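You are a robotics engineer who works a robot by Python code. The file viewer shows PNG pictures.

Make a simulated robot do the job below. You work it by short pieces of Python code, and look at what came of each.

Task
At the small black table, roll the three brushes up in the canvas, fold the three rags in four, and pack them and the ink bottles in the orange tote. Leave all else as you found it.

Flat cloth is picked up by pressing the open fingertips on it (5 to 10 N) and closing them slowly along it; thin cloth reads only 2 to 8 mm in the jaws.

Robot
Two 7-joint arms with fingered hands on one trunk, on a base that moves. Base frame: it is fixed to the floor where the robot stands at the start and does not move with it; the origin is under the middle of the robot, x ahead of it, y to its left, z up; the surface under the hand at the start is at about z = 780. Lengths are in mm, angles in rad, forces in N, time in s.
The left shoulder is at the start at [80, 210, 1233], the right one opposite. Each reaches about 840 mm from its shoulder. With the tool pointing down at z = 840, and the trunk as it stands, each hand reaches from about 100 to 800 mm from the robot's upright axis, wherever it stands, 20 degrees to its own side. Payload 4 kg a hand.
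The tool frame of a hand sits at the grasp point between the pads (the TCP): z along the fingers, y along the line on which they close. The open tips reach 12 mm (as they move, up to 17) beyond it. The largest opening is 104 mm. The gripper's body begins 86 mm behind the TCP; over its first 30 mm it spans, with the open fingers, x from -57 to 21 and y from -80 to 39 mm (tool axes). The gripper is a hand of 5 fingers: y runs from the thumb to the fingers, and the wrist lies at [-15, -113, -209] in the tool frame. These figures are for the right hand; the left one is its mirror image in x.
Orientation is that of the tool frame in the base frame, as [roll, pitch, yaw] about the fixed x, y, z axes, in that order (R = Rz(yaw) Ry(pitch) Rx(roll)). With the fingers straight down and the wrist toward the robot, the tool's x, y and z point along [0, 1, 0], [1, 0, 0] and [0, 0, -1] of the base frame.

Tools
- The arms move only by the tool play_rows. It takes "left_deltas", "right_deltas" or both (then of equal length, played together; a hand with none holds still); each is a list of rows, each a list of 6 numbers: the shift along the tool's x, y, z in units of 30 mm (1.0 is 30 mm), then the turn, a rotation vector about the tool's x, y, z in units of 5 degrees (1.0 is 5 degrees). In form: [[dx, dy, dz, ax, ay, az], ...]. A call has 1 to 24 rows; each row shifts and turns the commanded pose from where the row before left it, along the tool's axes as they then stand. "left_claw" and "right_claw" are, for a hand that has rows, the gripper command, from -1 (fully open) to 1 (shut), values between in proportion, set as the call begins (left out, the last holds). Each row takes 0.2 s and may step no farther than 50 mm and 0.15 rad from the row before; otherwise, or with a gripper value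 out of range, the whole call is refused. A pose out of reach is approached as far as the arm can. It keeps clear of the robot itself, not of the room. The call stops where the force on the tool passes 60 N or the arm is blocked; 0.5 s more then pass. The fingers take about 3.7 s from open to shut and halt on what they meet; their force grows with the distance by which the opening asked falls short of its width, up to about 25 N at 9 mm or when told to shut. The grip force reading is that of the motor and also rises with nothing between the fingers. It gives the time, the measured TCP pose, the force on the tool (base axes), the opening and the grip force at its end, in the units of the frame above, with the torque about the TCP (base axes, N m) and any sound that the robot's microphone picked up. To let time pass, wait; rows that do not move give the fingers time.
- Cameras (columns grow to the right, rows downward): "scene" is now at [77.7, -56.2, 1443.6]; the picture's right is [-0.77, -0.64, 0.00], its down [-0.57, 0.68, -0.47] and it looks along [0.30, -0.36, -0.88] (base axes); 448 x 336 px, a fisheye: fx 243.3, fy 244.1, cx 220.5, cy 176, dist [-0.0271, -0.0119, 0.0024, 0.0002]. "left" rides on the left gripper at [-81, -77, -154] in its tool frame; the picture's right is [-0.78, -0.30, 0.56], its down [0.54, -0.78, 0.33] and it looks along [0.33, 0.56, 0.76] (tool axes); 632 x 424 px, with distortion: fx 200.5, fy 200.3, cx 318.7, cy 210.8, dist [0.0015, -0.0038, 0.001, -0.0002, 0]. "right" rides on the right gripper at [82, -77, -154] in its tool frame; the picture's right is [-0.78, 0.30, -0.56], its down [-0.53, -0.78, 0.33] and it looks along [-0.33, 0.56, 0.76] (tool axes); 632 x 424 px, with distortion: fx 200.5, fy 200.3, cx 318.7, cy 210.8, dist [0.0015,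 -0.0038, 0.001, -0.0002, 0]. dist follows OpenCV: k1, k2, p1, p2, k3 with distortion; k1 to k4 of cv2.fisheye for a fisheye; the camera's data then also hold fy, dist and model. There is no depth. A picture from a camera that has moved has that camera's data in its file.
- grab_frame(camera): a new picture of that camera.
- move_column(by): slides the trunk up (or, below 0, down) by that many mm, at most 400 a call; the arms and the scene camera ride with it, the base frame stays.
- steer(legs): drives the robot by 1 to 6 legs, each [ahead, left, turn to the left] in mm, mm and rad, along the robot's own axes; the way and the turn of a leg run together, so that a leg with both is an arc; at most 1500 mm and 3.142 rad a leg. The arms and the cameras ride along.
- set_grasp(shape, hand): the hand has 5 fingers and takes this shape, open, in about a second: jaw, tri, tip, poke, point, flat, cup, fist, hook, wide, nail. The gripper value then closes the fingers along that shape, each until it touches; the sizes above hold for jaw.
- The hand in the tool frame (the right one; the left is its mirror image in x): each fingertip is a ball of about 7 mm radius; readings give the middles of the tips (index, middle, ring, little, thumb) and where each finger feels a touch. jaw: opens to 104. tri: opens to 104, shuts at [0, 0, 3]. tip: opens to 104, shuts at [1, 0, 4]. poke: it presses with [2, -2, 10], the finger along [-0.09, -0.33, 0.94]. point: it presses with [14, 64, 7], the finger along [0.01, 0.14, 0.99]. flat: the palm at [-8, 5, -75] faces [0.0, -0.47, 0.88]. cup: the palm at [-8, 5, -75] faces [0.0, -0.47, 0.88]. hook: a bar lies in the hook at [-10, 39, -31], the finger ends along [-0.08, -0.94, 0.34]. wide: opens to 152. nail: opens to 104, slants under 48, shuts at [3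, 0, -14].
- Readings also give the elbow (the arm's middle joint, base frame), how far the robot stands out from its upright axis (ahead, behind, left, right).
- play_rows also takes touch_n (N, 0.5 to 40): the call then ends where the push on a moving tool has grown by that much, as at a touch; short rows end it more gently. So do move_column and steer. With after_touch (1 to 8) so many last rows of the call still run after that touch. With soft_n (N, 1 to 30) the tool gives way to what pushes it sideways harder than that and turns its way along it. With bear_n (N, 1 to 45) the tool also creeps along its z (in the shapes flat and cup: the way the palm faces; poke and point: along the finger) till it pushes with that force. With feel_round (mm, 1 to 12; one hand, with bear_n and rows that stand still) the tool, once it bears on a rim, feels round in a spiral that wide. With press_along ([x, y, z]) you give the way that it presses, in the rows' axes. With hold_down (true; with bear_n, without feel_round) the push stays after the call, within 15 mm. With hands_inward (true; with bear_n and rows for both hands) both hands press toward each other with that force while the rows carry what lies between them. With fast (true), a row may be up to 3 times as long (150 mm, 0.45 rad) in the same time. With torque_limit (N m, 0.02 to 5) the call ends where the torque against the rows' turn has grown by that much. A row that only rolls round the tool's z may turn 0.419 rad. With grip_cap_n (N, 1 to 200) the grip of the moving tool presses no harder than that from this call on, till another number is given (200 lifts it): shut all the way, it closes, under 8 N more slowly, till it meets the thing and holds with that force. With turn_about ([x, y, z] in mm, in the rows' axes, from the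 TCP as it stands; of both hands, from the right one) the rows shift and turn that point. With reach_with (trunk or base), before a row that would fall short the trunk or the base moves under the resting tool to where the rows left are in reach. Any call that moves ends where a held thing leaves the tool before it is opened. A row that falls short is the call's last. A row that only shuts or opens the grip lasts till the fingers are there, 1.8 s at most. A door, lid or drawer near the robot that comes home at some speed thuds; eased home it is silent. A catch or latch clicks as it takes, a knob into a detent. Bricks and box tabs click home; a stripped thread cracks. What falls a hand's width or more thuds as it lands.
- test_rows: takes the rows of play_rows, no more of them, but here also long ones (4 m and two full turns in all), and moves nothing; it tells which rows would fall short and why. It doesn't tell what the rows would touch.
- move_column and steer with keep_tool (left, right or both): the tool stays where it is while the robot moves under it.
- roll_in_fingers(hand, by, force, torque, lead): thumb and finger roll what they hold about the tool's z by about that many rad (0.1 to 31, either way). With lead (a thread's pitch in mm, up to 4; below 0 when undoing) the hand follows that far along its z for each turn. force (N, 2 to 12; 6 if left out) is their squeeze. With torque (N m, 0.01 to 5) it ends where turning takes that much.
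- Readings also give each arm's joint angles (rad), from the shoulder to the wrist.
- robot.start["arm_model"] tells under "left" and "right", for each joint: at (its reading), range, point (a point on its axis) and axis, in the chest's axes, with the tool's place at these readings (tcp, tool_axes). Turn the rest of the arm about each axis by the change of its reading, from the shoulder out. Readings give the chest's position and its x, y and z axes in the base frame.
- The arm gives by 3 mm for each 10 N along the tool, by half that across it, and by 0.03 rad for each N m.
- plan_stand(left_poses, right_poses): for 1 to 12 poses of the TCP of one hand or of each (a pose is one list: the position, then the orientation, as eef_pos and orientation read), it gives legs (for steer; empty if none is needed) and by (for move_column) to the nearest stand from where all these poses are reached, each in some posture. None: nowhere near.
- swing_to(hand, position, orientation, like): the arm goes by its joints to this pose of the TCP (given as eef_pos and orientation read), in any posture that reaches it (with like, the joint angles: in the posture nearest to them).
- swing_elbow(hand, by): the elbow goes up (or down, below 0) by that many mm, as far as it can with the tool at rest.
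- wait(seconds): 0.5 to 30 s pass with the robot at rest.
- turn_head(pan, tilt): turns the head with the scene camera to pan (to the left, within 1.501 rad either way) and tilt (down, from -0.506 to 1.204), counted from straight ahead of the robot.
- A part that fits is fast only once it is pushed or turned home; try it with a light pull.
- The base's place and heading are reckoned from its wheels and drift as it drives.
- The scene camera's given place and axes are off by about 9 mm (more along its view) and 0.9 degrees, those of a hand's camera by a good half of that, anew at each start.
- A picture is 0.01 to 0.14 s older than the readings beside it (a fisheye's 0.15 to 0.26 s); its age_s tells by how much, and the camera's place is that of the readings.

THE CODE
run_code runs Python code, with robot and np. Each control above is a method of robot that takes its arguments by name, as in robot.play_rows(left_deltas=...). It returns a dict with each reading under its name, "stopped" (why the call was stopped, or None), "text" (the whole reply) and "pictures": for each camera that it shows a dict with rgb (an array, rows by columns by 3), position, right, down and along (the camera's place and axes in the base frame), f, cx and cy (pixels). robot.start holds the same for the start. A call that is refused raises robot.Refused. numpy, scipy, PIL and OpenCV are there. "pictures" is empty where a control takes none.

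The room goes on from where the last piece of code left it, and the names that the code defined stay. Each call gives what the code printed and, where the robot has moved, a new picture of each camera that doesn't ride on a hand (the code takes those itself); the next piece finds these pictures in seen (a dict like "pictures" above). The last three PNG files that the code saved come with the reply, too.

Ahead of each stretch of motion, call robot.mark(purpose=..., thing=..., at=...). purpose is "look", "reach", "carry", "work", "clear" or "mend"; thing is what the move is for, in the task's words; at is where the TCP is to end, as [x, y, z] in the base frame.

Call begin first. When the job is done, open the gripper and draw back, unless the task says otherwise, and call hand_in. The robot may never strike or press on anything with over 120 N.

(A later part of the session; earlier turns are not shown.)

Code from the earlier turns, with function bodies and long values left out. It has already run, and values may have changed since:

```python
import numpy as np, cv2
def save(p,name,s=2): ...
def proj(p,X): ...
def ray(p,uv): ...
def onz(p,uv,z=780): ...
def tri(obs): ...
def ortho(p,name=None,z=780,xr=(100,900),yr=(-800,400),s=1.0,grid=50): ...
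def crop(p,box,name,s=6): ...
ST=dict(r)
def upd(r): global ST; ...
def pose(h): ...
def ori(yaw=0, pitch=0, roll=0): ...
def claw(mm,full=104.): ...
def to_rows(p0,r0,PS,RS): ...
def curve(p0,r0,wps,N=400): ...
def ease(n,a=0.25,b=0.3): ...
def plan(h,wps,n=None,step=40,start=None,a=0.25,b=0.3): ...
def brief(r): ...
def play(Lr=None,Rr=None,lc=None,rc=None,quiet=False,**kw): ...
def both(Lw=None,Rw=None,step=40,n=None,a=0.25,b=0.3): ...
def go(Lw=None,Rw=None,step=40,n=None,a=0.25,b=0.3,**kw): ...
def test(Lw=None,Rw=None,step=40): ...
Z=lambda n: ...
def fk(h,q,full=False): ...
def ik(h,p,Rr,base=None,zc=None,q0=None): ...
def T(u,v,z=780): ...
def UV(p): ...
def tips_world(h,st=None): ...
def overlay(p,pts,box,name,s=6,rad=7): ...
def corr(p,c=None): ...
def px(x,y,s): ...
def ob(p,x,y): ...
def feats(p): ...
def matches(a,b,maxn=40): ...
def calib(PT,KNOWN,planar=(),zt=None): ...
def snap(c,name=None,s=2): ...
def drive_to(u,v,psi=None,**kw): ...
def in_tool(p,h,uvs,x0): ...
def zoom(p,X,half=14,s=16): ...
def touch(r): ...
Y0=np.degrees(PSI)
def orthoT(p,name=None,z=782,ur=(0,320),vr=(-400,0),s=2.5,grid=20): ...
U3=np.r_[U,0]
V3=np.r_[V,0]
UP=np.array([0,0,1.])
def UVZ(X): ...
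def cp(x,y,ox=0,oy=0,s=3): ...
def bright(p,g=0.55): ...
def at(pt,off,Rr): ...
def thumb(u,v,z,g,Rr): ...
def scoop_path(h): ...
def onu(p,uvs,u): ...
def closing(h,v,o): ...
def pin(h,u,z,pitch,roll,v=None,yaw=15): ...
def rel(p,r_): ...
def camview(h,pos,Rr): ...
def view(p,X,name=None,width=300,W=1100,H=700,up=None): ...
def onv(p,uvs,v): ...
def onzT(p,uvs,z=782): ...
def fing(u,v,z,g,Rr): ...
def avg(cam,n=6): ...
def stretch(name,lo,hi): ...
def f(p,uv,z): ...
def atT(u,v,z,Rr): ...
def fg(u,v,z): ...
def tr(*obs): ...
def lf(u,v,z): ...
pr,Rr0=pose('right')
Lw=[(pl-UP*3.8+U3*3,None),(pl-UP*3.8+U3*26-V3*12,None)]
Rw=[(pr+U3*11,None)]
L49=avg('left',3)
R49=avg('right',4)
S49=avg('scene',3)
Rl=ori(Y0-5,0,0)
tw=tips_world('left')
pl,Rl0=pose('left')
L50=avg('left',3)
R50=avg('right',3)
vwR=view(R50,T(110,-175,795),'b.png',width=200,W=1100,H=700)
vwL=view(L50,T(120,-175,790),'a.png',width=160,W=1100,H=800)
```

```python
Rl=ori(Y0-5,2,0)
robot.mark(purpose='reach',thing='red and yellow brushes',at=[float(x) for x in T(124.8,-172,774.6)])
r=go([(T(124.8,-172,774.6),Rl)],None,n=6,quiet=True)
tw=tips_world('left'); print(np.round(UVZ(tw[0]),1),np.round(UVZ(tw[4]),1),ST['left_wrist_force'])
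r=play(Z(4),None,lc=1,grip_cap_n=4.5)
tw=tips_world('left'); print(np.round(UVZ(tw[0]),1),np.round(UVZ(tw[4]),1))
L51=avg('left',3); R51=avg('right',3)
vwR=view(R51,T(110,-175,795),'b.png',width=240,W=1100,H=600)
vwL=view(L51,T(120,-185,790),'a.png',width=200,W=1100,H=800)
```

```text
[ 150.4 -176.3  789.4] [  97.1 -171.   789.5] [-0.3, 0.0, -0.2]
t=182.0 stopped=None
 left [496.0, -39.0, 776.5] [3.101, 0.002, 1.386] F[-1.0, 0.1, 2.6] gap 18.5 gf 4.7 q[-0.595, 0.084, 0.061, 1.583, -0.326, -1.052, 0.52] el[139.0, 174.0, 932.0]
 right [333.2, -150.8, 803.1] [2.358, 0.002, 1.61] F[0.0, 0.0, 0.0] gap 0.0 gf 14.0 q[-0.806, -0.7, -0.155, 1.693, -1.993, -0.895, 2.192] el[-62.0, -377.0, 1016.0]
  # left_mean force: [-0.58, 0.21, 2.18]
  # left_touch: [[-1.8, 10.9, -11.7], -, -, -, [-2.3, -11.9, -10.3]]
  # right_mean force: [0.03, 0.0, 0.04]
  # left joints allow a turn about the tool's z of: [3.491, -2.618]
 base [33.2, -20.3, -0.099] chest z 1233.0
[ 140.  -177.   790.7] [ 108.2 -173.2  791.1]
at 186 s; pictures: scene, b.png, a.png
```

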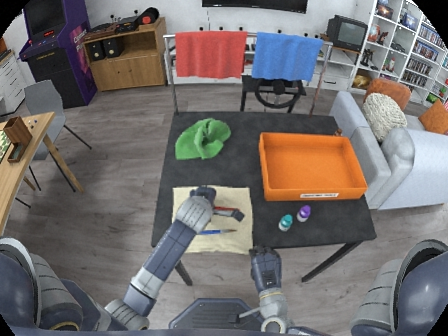

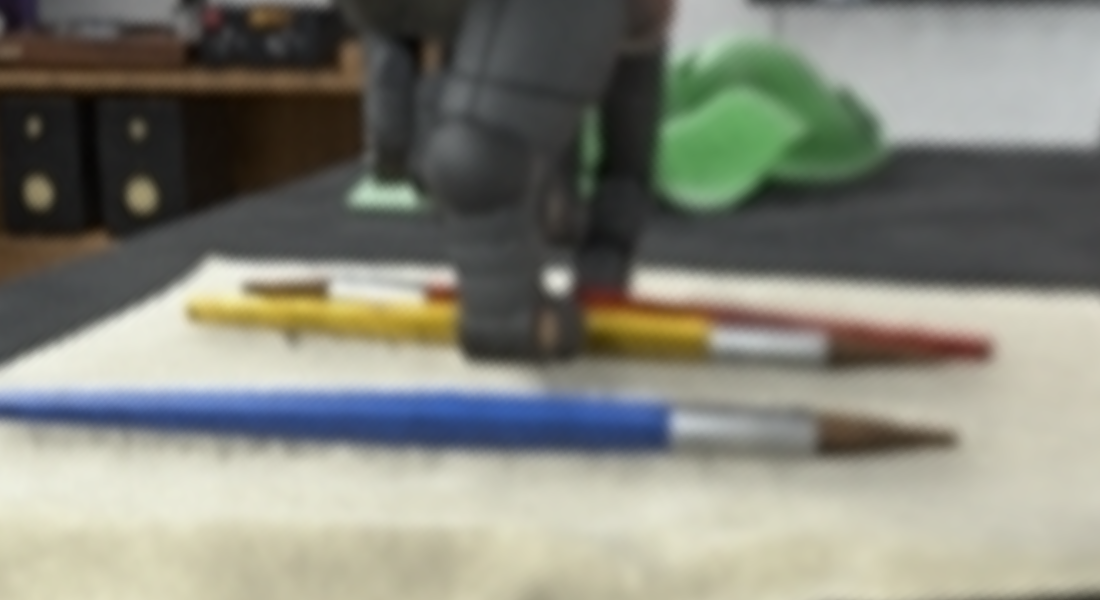

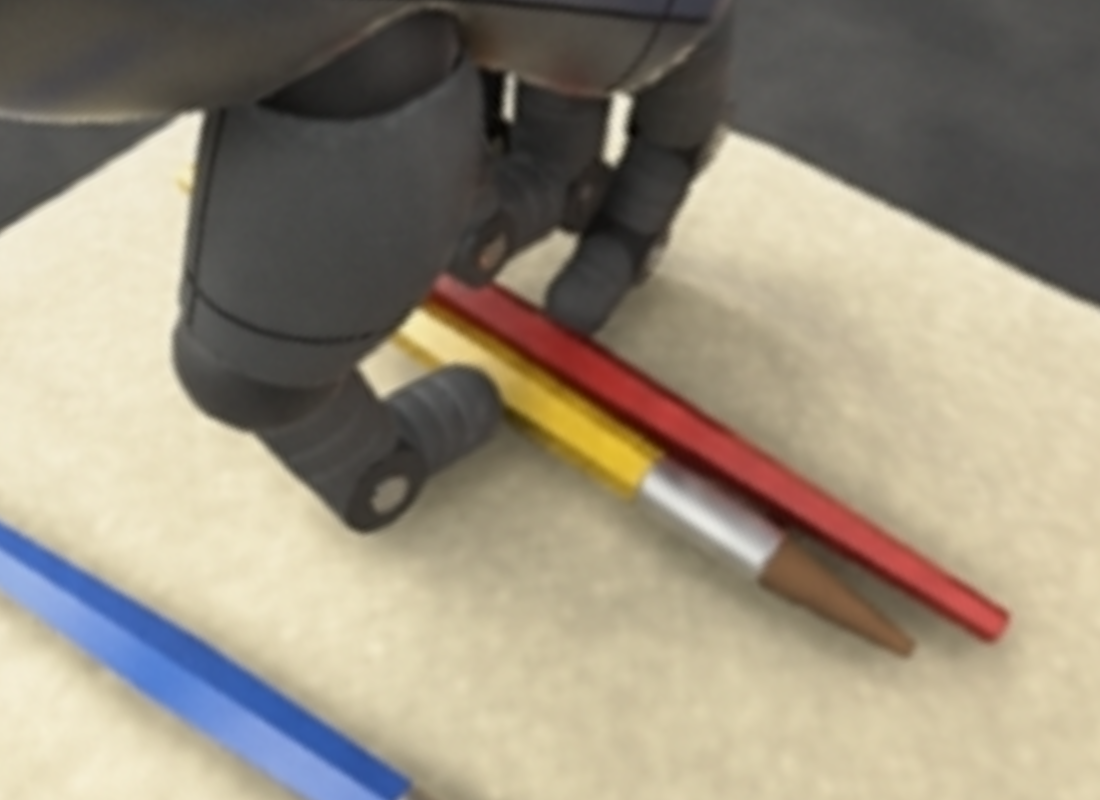

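```python
r=play(Z(5),None,bear_n=7,quiet=False)
tw=tips_world('left'); print(np.round(UVZ(tw[0]),1),np.round(UVZ(tw[4]),1))
pl,Rl0=pose('left')
robot.mark(purpose='carry',thing='red and yellow brushes',at=[float(x) for x in pl+UP*12])
r=go([(pl+UP*15,None)],None,n=4)
tw=tips_world('left'); print(np.round(UVZ(tw[0]),1),np.round(UVZ(tw[4]),1))
L52=avg('left',3); R52=avg('right',3)
vwR=view(R52,T(110,-175,795),'b.png',width=240,W=1100,H=600)
vwL=view(L52,T(120,-185,790),'a.png',width=200,W=1100,H=800)
```

```text
t=191.0 stopped=None
 left [495.8, -38.7, 776.1] [3.098, 0.002, 1.386] F[-2.0, -0.1, 7.0] gap 18.5 gf 4.8 q[-0.595, 0.082, 0.061, 1.583, -0.326, -1.047, 0.52] el[139.0, 174.0, 932.0]
 right [332.9, -150.7, 803.1] [2.358, 0.002, 1.61] F[0.1, 0.0, 0.0] gap 0.0 gf 13.4 q[-0.806, -0.7, -0.155, 1.693, -1.993, -0.895, 2.192] el[-62.0, -377.0, 1016.0]
  # left_mean force: [-1.65, 0.08, 5.75]
  # left_touch: [[-3.7, 11.9, -12.2], -, -, -, [-1.6, -11.9, -11.1]]
  # right_mean force: [0.11, -0.01, 0.06]
  # left joints allow a turn about the tool's z of: [3.491, -2.618]
 base [33.2, -20.3, -0.099] chest z 1233.0
[ 139.7 -176.7  790.4] [ 106.8 -172.1  791.5]
t=192.8 stopped=None
 left [496.5, -38.6, 786.9] [3.102, 0.0, 1.386] F[-1.0, 0.4, -2.2] gap 16.5 gf 4.0 q[-0.593, 0.091, 0.061, 1.613, -0.319, -1.087, 0.504] el[141.0, 173.0, 932.0]
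 right [333.4, -150.9, 803.0] [2.358, 0.002, 1.61] F[-0.7, -0.8, 0.6] gap 0.0 gf 14.0 q[-0.806, -0.702, -0.155, 1.693, -1.993, -0.895, 2.192] el[-62.0, -378.0, 1017.0]
  # left_touch: [[-2.8, 9.5, -11.4], -, -, -, [-1.5, -12.2, -7.6]]
  # left joints allow a turn about the tool's z of: [3.491, -2.793]
 base [33.2, -20.3, -0.099] chest z 1233.0
[ 140.  -175.7  801.3] [ 107.8 -173.8  799.5]
at 197 s; pictures: scene, b.png, a.png
```

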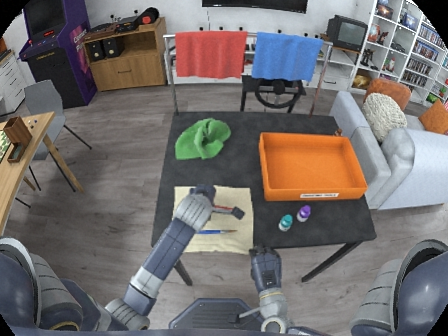

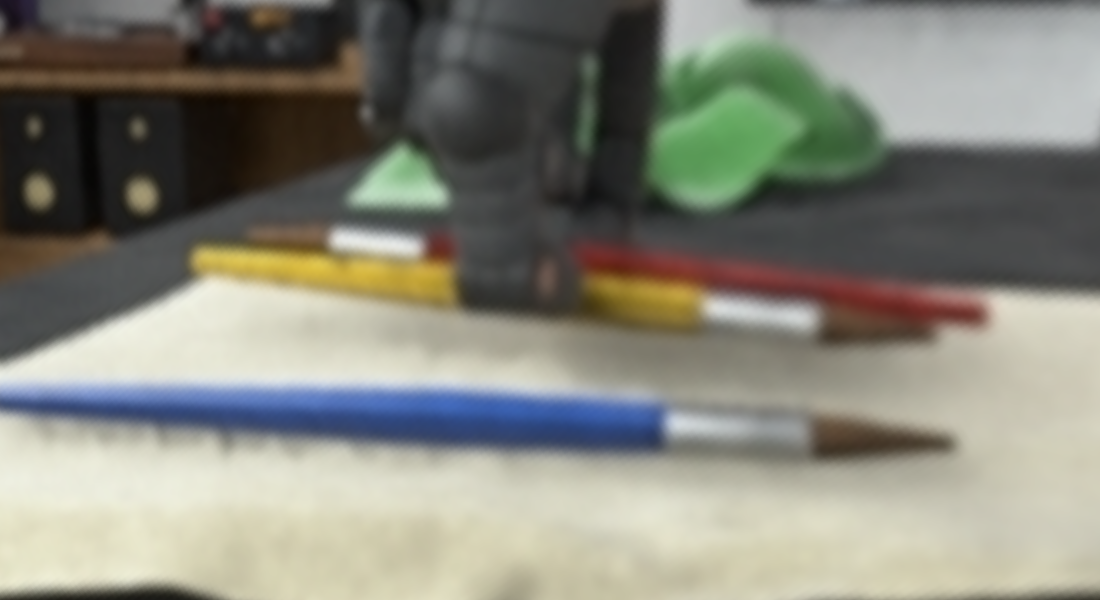

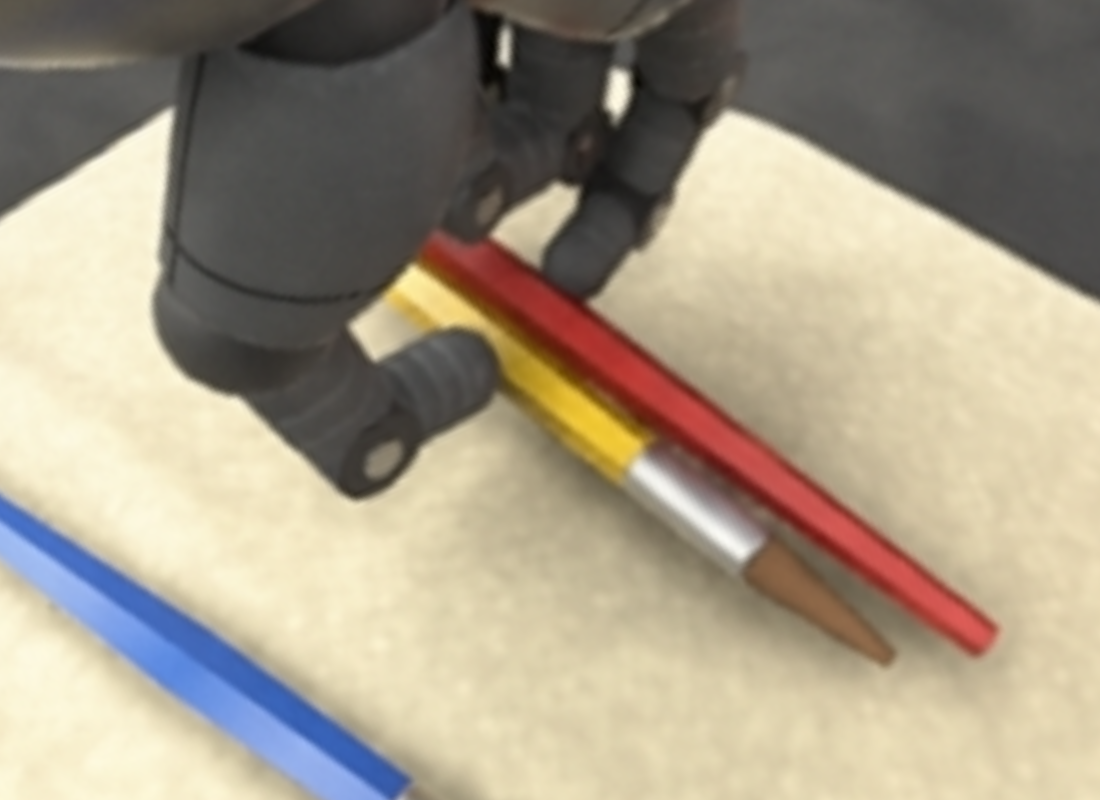

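```python
pl,Rl0=pose('left'); tw=tips_world('left')
offM=Rl0.inv().apply((tw[0]+tw[4])/2-pl)
Rl=ori(Y0+2,-18,0)
def lm(u,v,z,Rr): return T(u,v,z)-Rr.apply(offM)
R1=ori(Y0-2,-8,0)
Lw=[(lm(98,-175,806,R1),R1),(lm(72,-175,802,Rl),Rl),(lm(68.5,-175,796.5,Rl),Rl)]
robot.mark(purpose='carry',thing='red and yellow brushes',at=[float(x) for x in Lw[-1][0]])
r=go(Lw,None,n=10)
tw=tips_world('left'); print(np.round(UVZ(tw[0]),1),np.round(UVZ(tw[4]),1))
L53=avg('left',3); R53=avg('right',3)
vwR=view(R53,T(65,-175,795),'b.png',width=240,W=1100,H=600)
vwL=view(L53,T(65,-185,790),'a.png',width=220,W=1100,H=800)
```

```text
t=199.9 stopped=None
 left [435.4, -32.6, 783.6] [-2.826, 0.0, 1.511] F[0.1, -0.2, 0.1] gap 16.5 gf 4.9 q[-0.607, 0.175, 0.072, 1.613, -0.19, -1.506, 0.56] el[160.0, 156.0, 934.0]
 right [333.4, -150.8, 803.0] [2.358, 0.002, 1.61] F[-0.7, -0.8, 0.7] gap 0.0 gf 13.7 q[-0.806, -0.7, -0.155, 1.693, -1.993, -0.895, 2.192] el[-62.0, -377.0, 1016.0]
  # left_touch: [[-2.5, 10.7, -13.0], -, -, -, [-1.8, -11.2, -7.7]]
  # left joints allow a turn about the tool's z of: [3.142, -2.443]
 base [33.2, -20.3, -0.099] chest z 1233.0
[  83.6 -174.3  790.8] [  53.1 -174.1  803.3]
at 204 s; pictures: scene, b.png, a.png
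```

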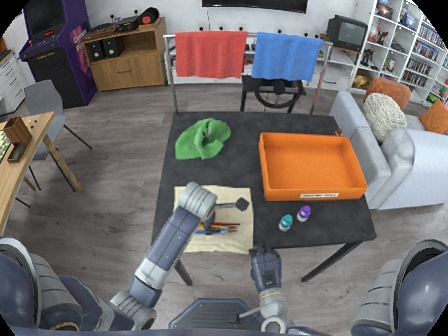

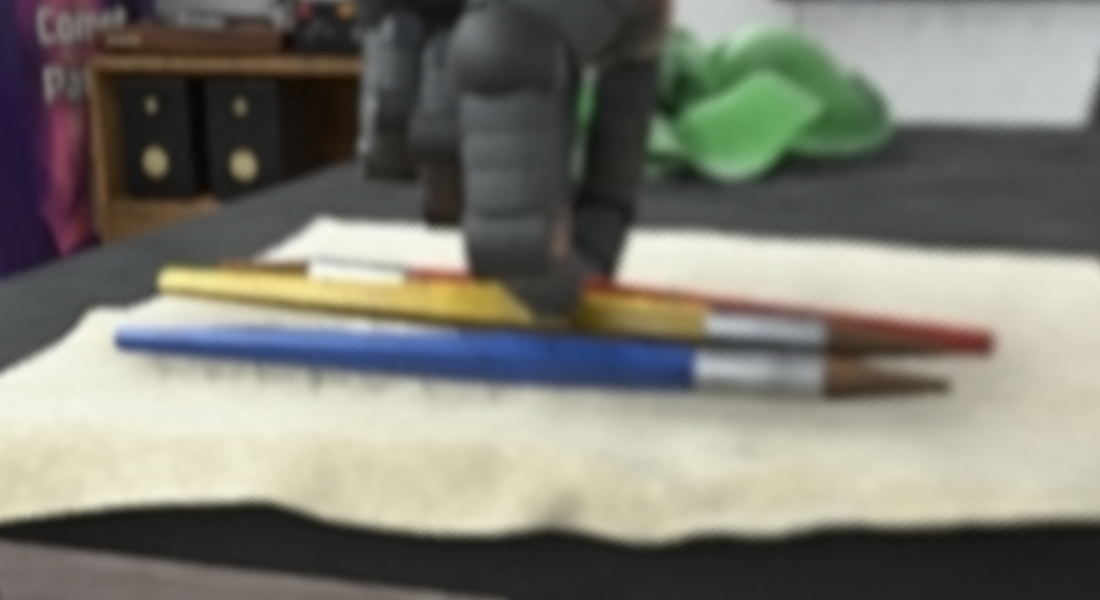

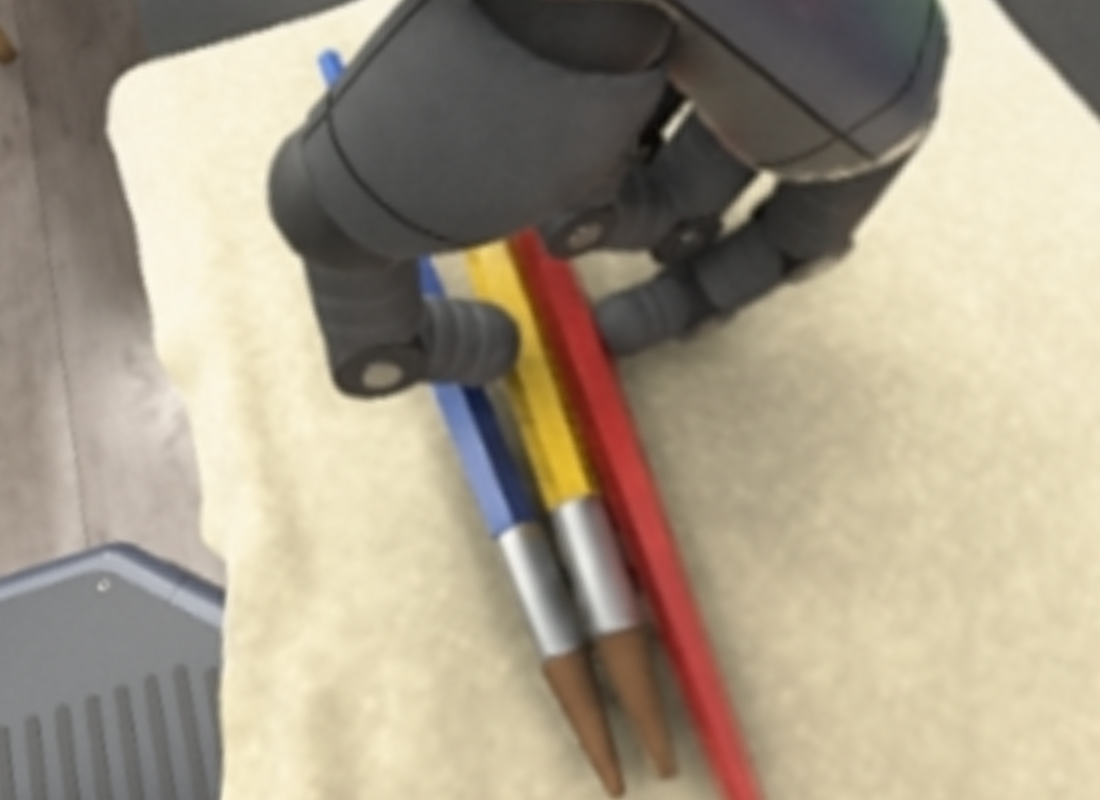

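```python
pl,Rl0=pose('left')
robot.mark(purpose='clear',thing='red and yellow brushes',at=[float(x) for x in T(50,-130,835)])
Rl2=ori(Y0+3.5,-18,0)
r=go([(pl-U3*2-UP*0.5,Rl2),(pl-U3*4.5+UP*0.5,Rl2)],None,n=4,lc=claw(28),quiet=True)
pl,Rl0=pose('left')
r=go([(pl+UP*22,None),(T(35,-120,838),ori(Y0-4,8,0))],None,n=7,quiet=True)
r=upd(robot.set_grasp(shape='jaw',hand='left'))
L54=avg('left',3); R54=avg('right',3); S54=avg('scene',3)
vwR=view(R54,T(40,-165,780),'b.png',width=320,W=1300,H=650)
vwL=view(L54,T(45,-160,785),'a.png',width=300,W=1200,H=850)
orthoT(S54,'c.png',z=783,ur=(-60,260),vr=(-400,20),s=2.4)
print(np.round(UVZ(pose('left')[0]),1))
```

```text
[  34.6 -119.6  837.6]
at 209 s; pictures: scene, b.png, a.png, c.png
```

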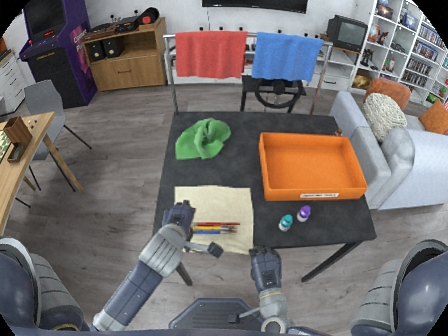

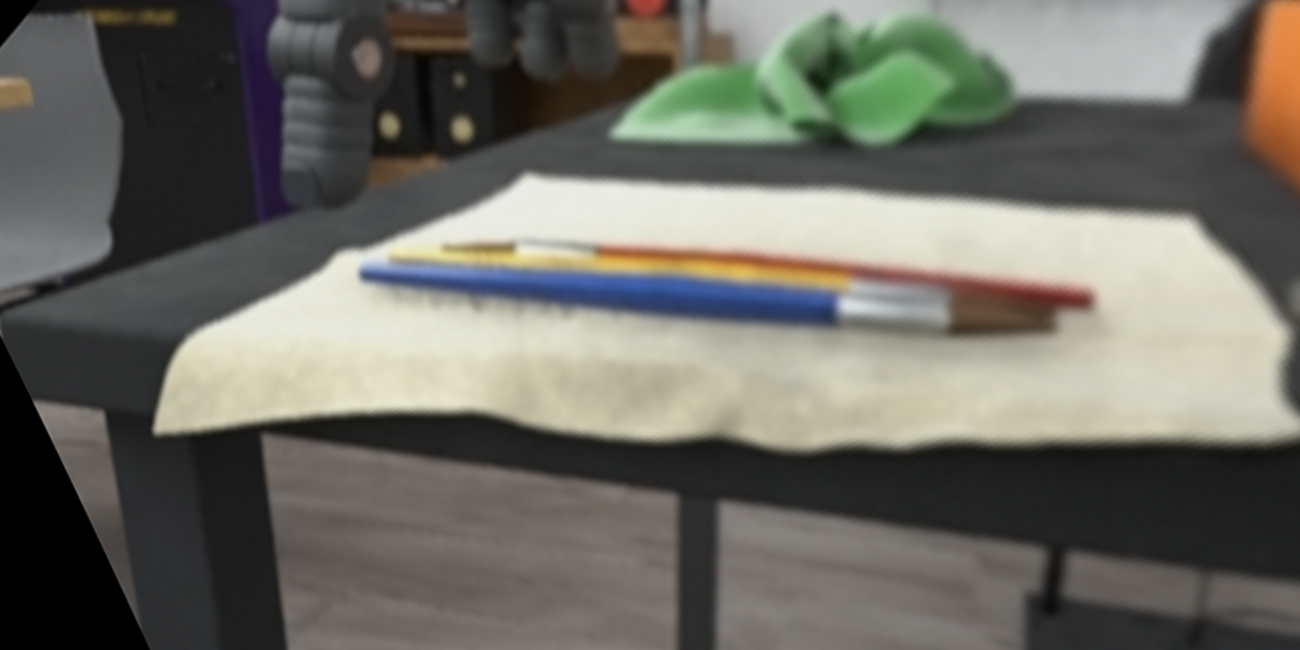

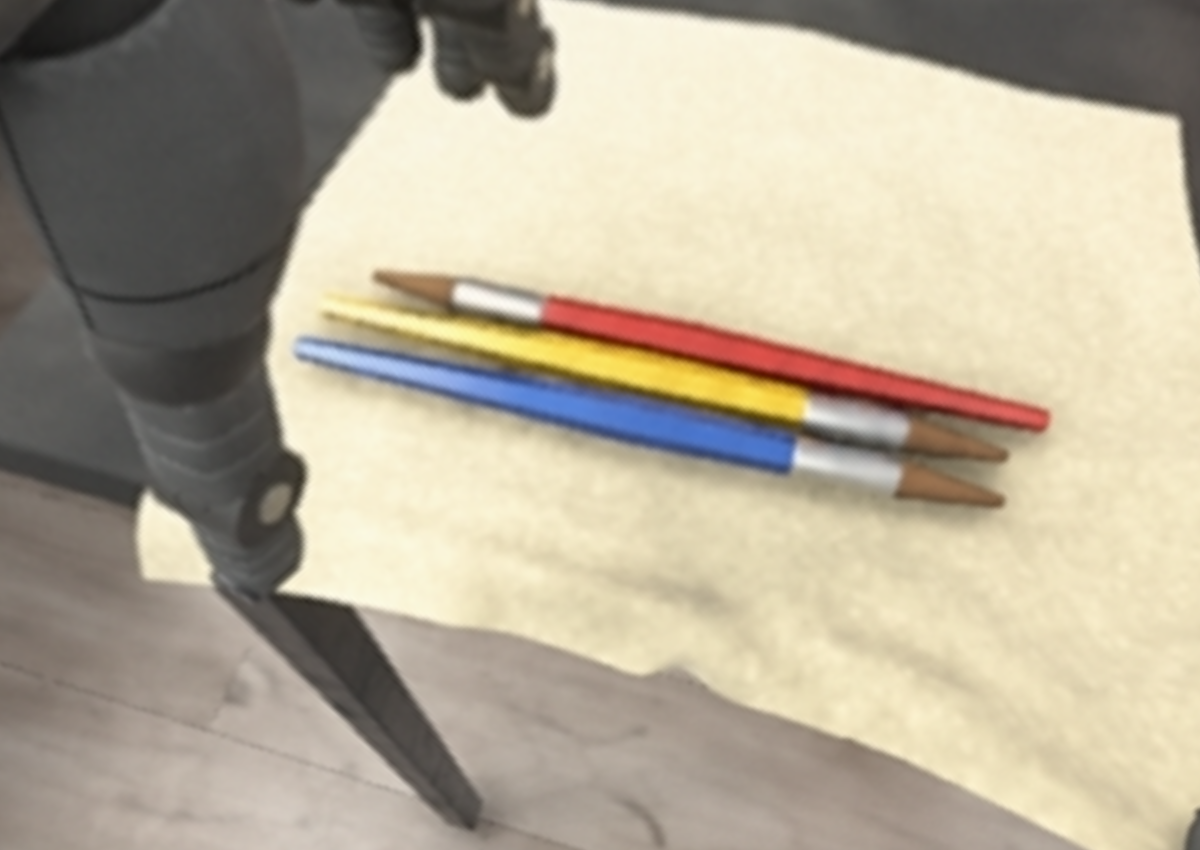

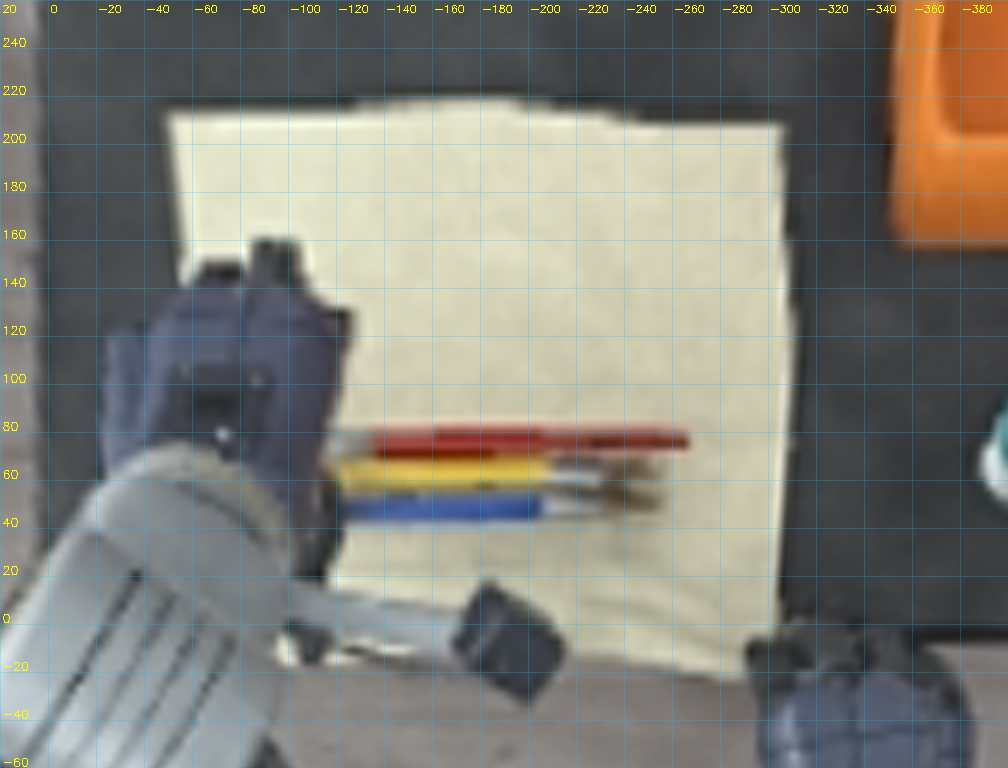

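```python
print('corner',tr((vwL,(143,578)),(vwR,(155,433))))
print('kink',tr((vwL,(680,668)),(vwR,(725,435))))
print('edge',tr((vwL,(500,632)),(vwR,(470,412))))
print('blueL',tr((vwL,(298,348)),(vwR,(362,272))),'blueR',tr((vwL,(1002,500)),(vwR,(1055,327))),'redR',tr((vwL,(1046,420)),(vwR,(1093,298))),'redL',tr((vwL,(376,275)),(vwR,(444,247))))
print('far corners',f(vwL,(1178,116),781),f(vwR,(530,174),781),f(vwR,(1197,216),781))
print([np.round(UVZ(t),1) for t in tips_world('right')])
import dis
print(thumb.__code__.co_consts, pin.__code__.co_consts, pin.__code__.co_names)
```

```text
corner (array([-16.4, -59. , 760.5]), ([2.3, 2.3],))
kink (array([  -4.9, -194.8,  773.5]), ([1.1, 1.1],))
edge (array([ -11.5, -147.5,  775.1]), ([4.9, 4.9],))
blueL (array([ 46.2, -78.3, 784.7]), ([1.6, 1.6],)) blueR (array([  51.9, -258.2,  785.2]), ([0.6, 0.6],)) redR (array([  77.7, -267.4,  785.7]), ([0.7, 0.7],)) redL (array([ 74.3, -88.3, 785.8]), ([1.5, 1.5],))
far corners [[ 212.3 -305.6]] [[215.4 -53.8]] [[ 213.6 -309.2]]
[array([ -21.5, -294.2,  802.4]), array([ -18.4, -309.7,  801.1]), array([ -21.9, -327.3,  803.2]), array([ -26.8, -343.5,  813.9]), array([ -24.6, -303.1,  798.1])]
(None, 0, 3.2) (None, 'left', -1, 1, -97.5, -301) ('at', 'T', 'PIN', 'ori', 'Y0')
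at 209 s; pictures: none, as the robot has not moved
```

```python
Rl=ori(Y0-15,65,0); g=56/2+7.5
Lw=[(thumb(-48,-95,800,48,ori(Y0-10,38,0)),ori(Y0-10,38,0)),(thumb(-42,-72,748,g,Rl),Rl),(thumb(-9.5,-75,743,g,Rl),Rl)]
print([np.round(UVZ(w[0])) for w in Lw])
t=test(Lw,None)
robot.mark(purpose='reach',thing='canvas left corner',at=[float(x) for x in Lw[-1][0]])
r=go(Lw,None,n=13,lc=claw(56))
print([np.round(UVZ(t),1) for t in tips_world('left')])
L55=avg('left',2); R55=avg('right',2)
vwR=view(R55,T(0,-100,775),'b.png',width=260,W=1100,H=650)
vwL=view(L55,T(0,-100,775),'a.png',width=260,W=1100,H=650)
```

```text
Traceback (most recent call last):
  File "code89", line 3, in <module>
    print([np.round(UVZ(w[0])) for w in Lw])
                    ~~~^^^^^^
  File "code33", line 2, in UVZ
    def UVZ(X): X=np.array(X); return np.r_[UV(X),round(float(X[2]),1)]
                  ~~~~~~~~^^^
ValueError: setting an array element with a sequence. The requested array has an inhomogeneous shape after 1 dimensions. The detected shape was (2,) + inhomogeneous part.
at 209 s; pictures: none, as the robot has not moved
```

```python
Rl=ori(Y0-15,65,0); g=56/2+7.5
Lw=[thumb(-48,-95,800,48,ori(Y0-10,38,0)),thumb(-42,-72,748,g,Rl),thumb(-9.5,-75,743,g,Rl)]
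print([np.round(UVZ(w[0])) for w in Lw])
t=test(Lw,None)
assert 'every row is in reach' in t['text']
robot.mark(purpose='reach',thing='canvas left corner',at=[float(x) for x in Lw[-1][0]])
r=go(Lw,None,n=13,lc=claw(56))
print([np.round(UVZ(t),1) for t in tips_world('left')])
L55=avg('left',2); R55=avg('right',2)
vwR=view(R55,T(0,-100,775),'b.png',width=260,W=1100,H=650)
vwL=view(L55,T(0,-100,775),'a.png',width=260,W=1100,H=650)
```

```text
[array([ -13., -101.,  832.]), array([-30., -75., 782.]), array([  2., -78., 776.])]
every row is in reach
left fingertips at the last pose, as now bent (base frame): [[407.0, 52.0, 827.0], [414.0, 67.0, 827.0], [417.0, 83.0, 828.0], [405.0, 105.0, 833.0], [362.0, 76.0, 722.0]]
t=212.3 stopped=None
 left [383.1, 66.9, 776.3] [2.007, 0.001, 1.205] F[-0.3, 0.9, 0.0] gap 56.2 gf 0.1 q[-1.141, -0.555, 0.094, 1.204, -2.314, -1.288, 2.707] el[77.0, 343.0, 988.0]
 right [333.0, -150.3, 803.2] [2.358, 0.002, 1.61] F[-1.2, -1.5, -0.7] gap 0.0 gf 14.0 q[-0.806, -0.702, -0.155, 1.695, -1.991, -0.895, 2.19] el[-62.0, -378.0, 1016.0]
  # left joints allow a turn about the tool's z of: [2.618, -0.698]
 base [33.2, -20.3, -0.099] chest z 1232.6
[array([ 18.2, -88.2, 806.4]), array([ 23.2, -72.8, 805.8]), array([ 23.6, -55.4, 808.4]), array([ 18. , -38.6, 814.5]), array([-10.5, -75. , 742.6])]
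at 212 s; pictures: scene, b.png, a.png
```

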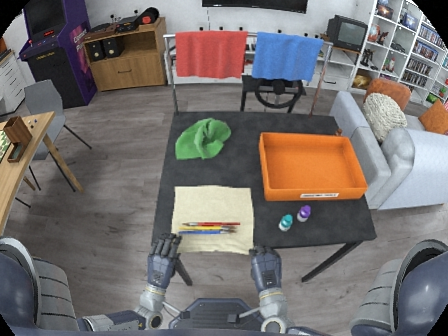

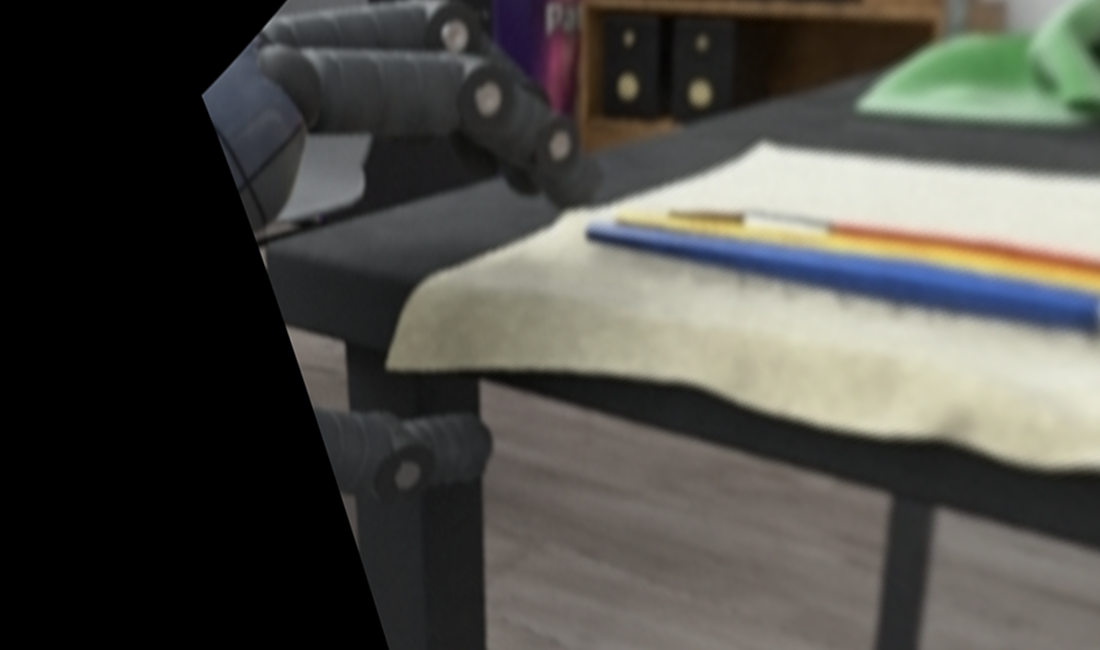

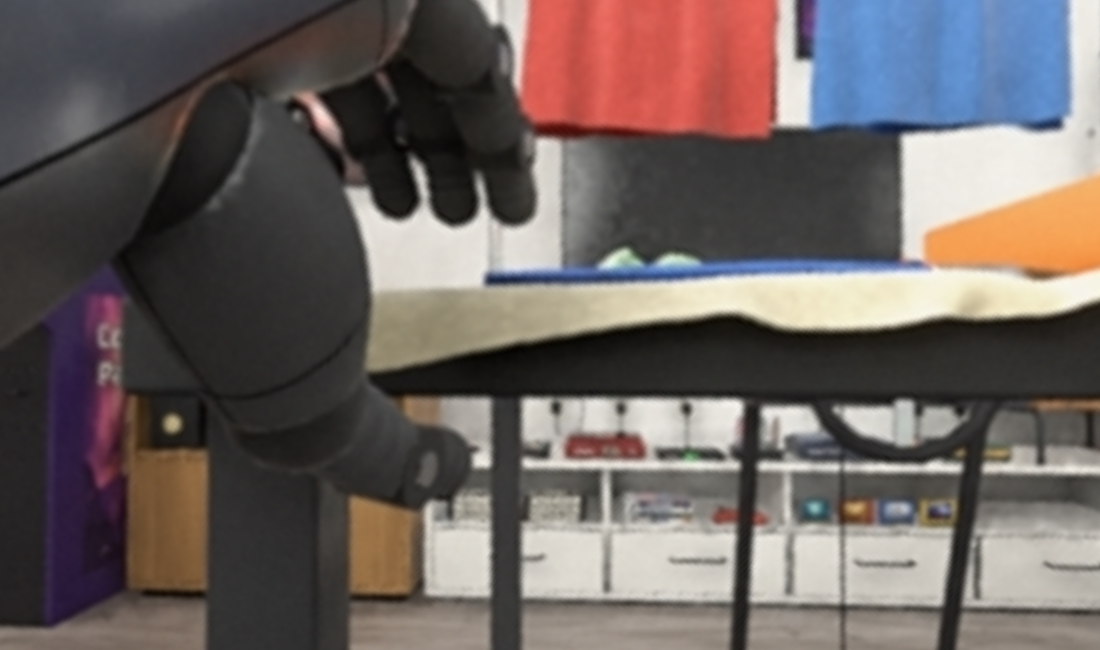

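```python
Lw=[thumb(-10.5,-74,777,7.5,Rl)]
robot.mark(purpose='reach',thing='canvas left corner',at=[float(x) for x in Lw[-1][0]])
rows=plan('left',Lw,n=8)
rows=rows if isinstance(rows,list) else list(rows)
print(type(rows),len(rows),np.array(rows[0]).shape)
```

```text
<class 'list'> 8 (6,)
at 212 s; pictures: none, as the robot has not moved
```

```python
r=go(Lw,None,n=10,lc=1,grip_cap_n=14)
print([np.round(UVZ(t),1) for t in tips_world('left')])
L56=avg('left',2); R56=avg('right',2)
vwR=view(R56,T(0,-100,775),'b.png',width=260,W=1100,H=650)
```

```text
t=216.4 stopped=None
 left [371.2, 72.4, 786.6] [2.005, 0.001, 1.205] F[0.6, 0.5, 2.3] gap 0.0 gf 5.0 q[-1.124, -0.6, 0.056, 1.258, -2.306, -1.304, 2.684] el[71.0, 353.0, 996.0]
 right [332.7, -150.3, 803.3] [2.358, 0.002, 1.61] F[0.6, -1.6, -1.7] gap 0.0 gf 14.1 q[-0.806, -0.702, -0.155, 1.695, -1.993, -0.895, 2.19] el[-62.0, -377.0, 1016.0]
  # left_touch: [-, [11.6, -2.7, 8.5], -, -, -]
  # left joints allow a turn about the tool's z of: [2.618, -0.698]
 base [33.2, -20.3, -0.099] chest z 1232.6
[array([ -7.8, -80.2, 786.5]), array([ -3.4, -64.6, 787.2]), array([-6.000e-01, -4.810e+01,  7.913e+02]), array([ -8.9, -30.5, 793.4]), array([-13.3, -71.8, 775.5])]
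at 217 s; pictures: scene, b.png
```

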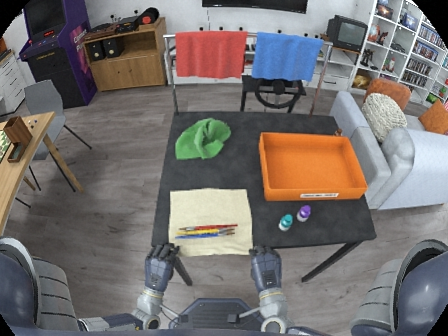

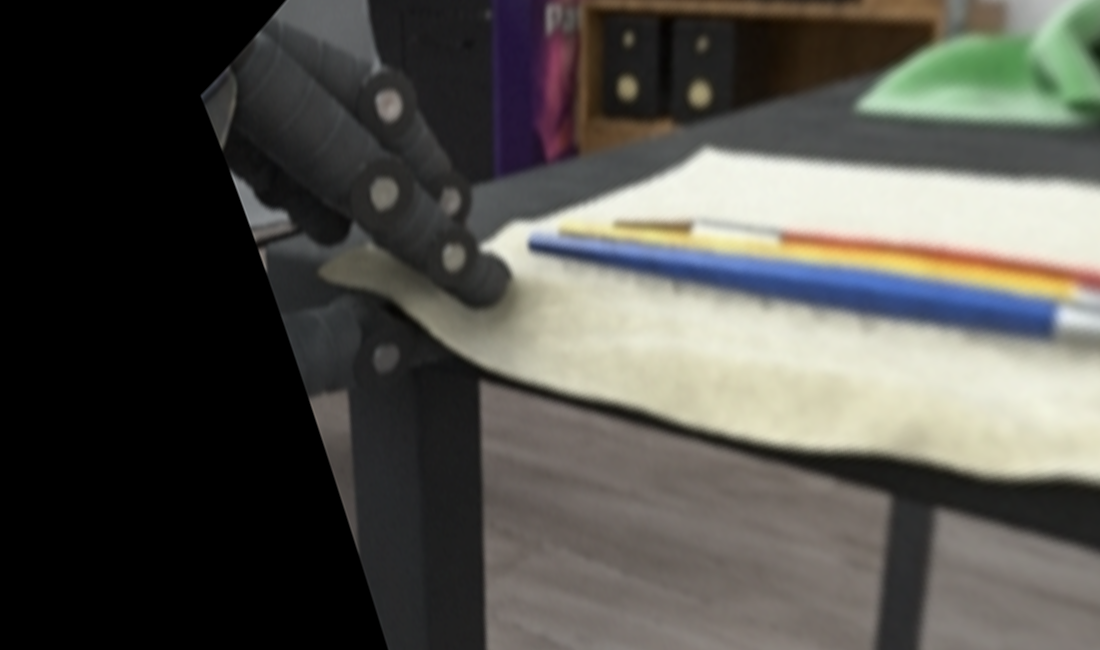

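```python
S56=avg('scene',4)
orthoT(S56,'c.png',z=785,ur=(-60,260),vr=(-400,20),s=2.6)
vwR=view(R56,T(30,-170,785),'b.png',width=330,W=1300,H=600)
vwL=view(L56,T(0,-170,785),'a.png',width=330,W=1300,H=600)
print([np.round(UVZ(t),1) for t in tips_world('left')]);print([np.round(UVZ(t),1) for t in tips_world('right')])
print(np.round(UVZ(pose('left')[0]),1),np.round(UVZ(pose('right')[0]),1))
```

```text
[array([ -7.8, -80.2, 786.5]), array([ -3.4, -64.6, 787.2]), array([-6.000e-01, -4.810e+01,  7.913e+02]), array([ -8.9, -30.5, 793.4]), array([-13.3, -71.8, 775.5])]
[array([ -22.1, -293.9,  802.6]), array([ -18.9, -309.4,  801.3]), array([ -22.5, -327.1,  803.4]), array([ -27.3, -343.3,  814.1]), array([ -25.2, -302.8,  798.3])]
[-10.1 -74.  786.6] [ -26.1 -299.4  803.3]
at 217 s; pictures: c.png, b.png, a.png
```

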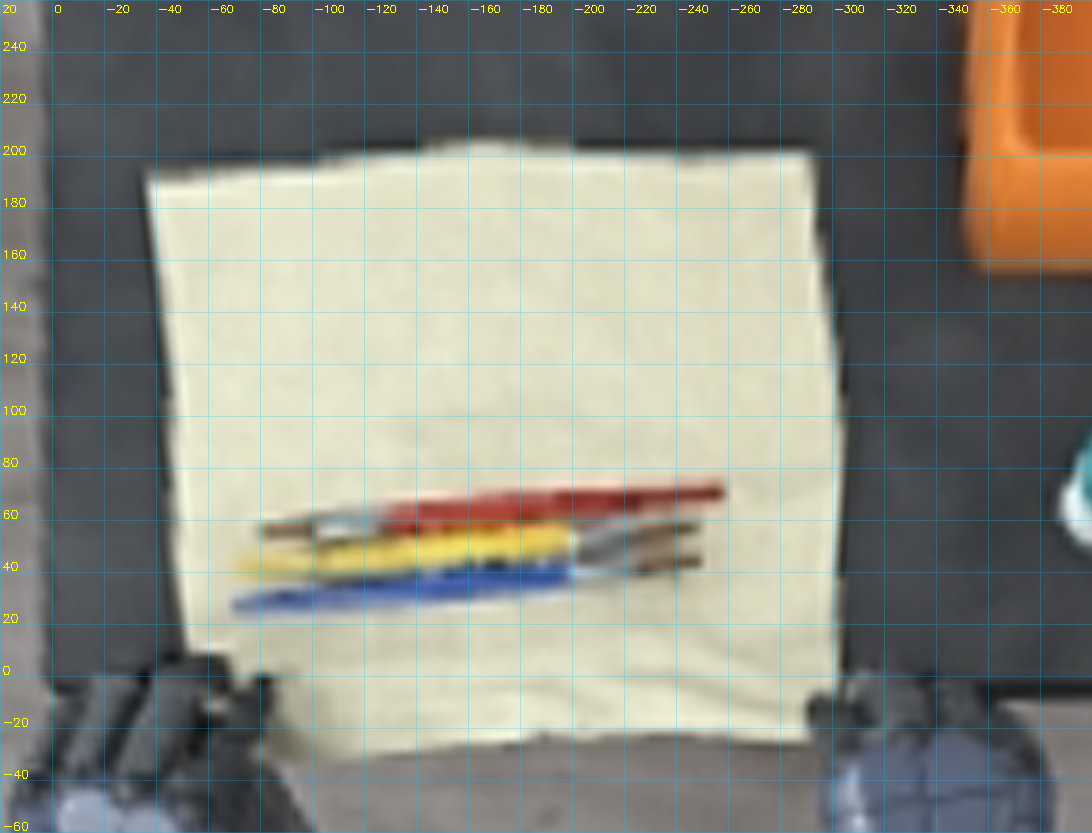

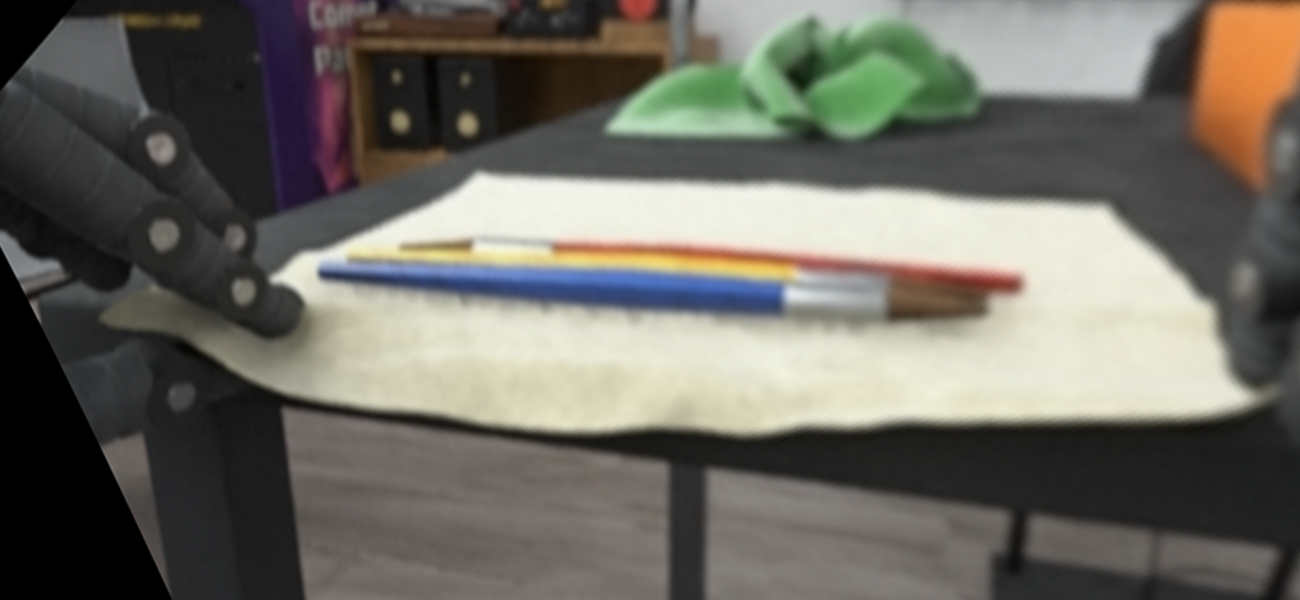

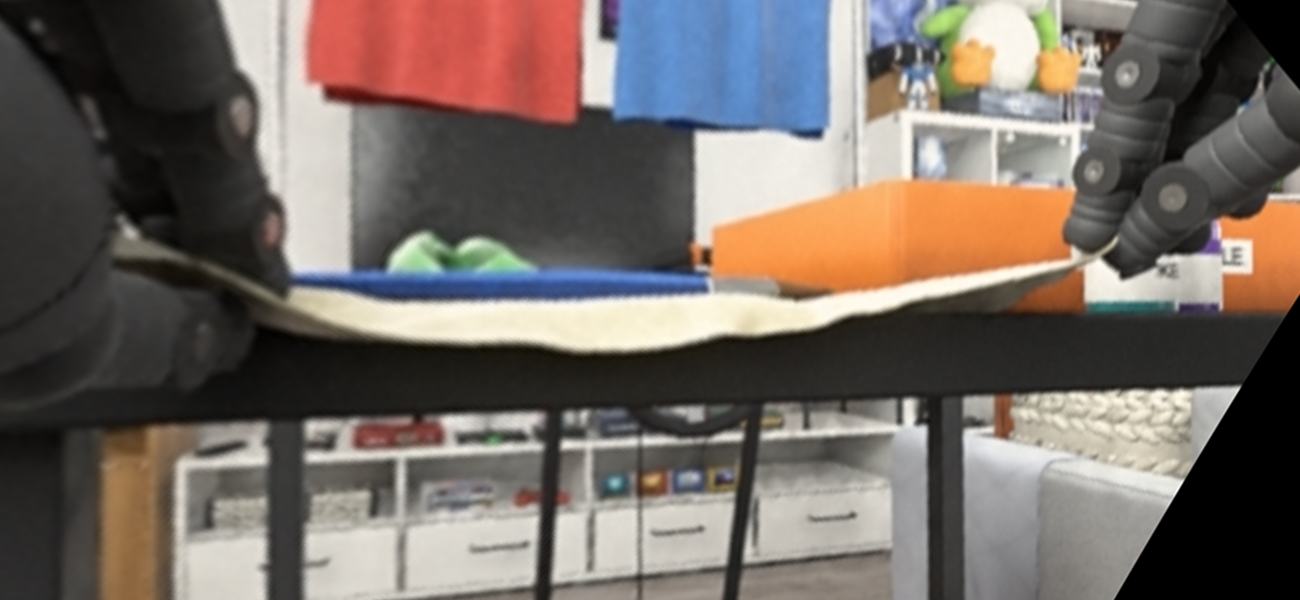

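```python
pl,Rl0=pose('left')
robot.mark(purpose='reach',thing='canvas left corner',at=[float(x) for x in pl-U3*16+V3*6+UP*3])
r=go([(pl+UP*4,None),(pl-U3*15+V3*6+UP*5,None)],None,n=5,lc=claw(13),quiet=True)
pl,Rl0=pose('left')
r=go([(pl+UP*3,None)],None,n=4,lc=1)
print([np.round(UVZ(t),1) for t in tips_world('left')])
S57=avg('scene',4); R57=avg('right',2)
orthoT(S57,'c.png',z=785,ur=(-60,260),vr=(-400,20),s=2.6)
vwR=view(R57,T(10,-140,785),'b.png',width=330,W=1300,H=600)
```

```text
t=220.7 stopped=None
 left [357.3, 80.3, 792.7] [2.009, 0.001, 1.206] F[0.8, 0.4, 0.0] gap 0.0 gf 14.4 q[-1.114, -0.646, 0.017, 1.297, -2.299, -1.328, 2.67] el[66.0, 362.0, 1005.0]
 right [333.3, -150.2, 803.1] [2.358, 0.002, 1.61] F[0.7, -1.6, -1.7] gap 0.0 gf 13.9 q[-0.806, -0.7, -0.154, 1.695, -1.991, -0.894, 2.19] el[-62.0, -377.0, 1016.0]
  # left joints allow a turn about the tool's z of: [2.618, -0.698]
 base [33.2, -20.3, -0.099] chest z 1232.6
[array([-21.2, -79. , 794.4]), array([-17.5, -57.8, 791.7]), array([-17.7, -40.6, 792.9]), array([-23.6, -23.7, 797.9]), array([-22.4, -67.7, 786.9])]
at 221 s; pictures: scene, c.png, b.png
```

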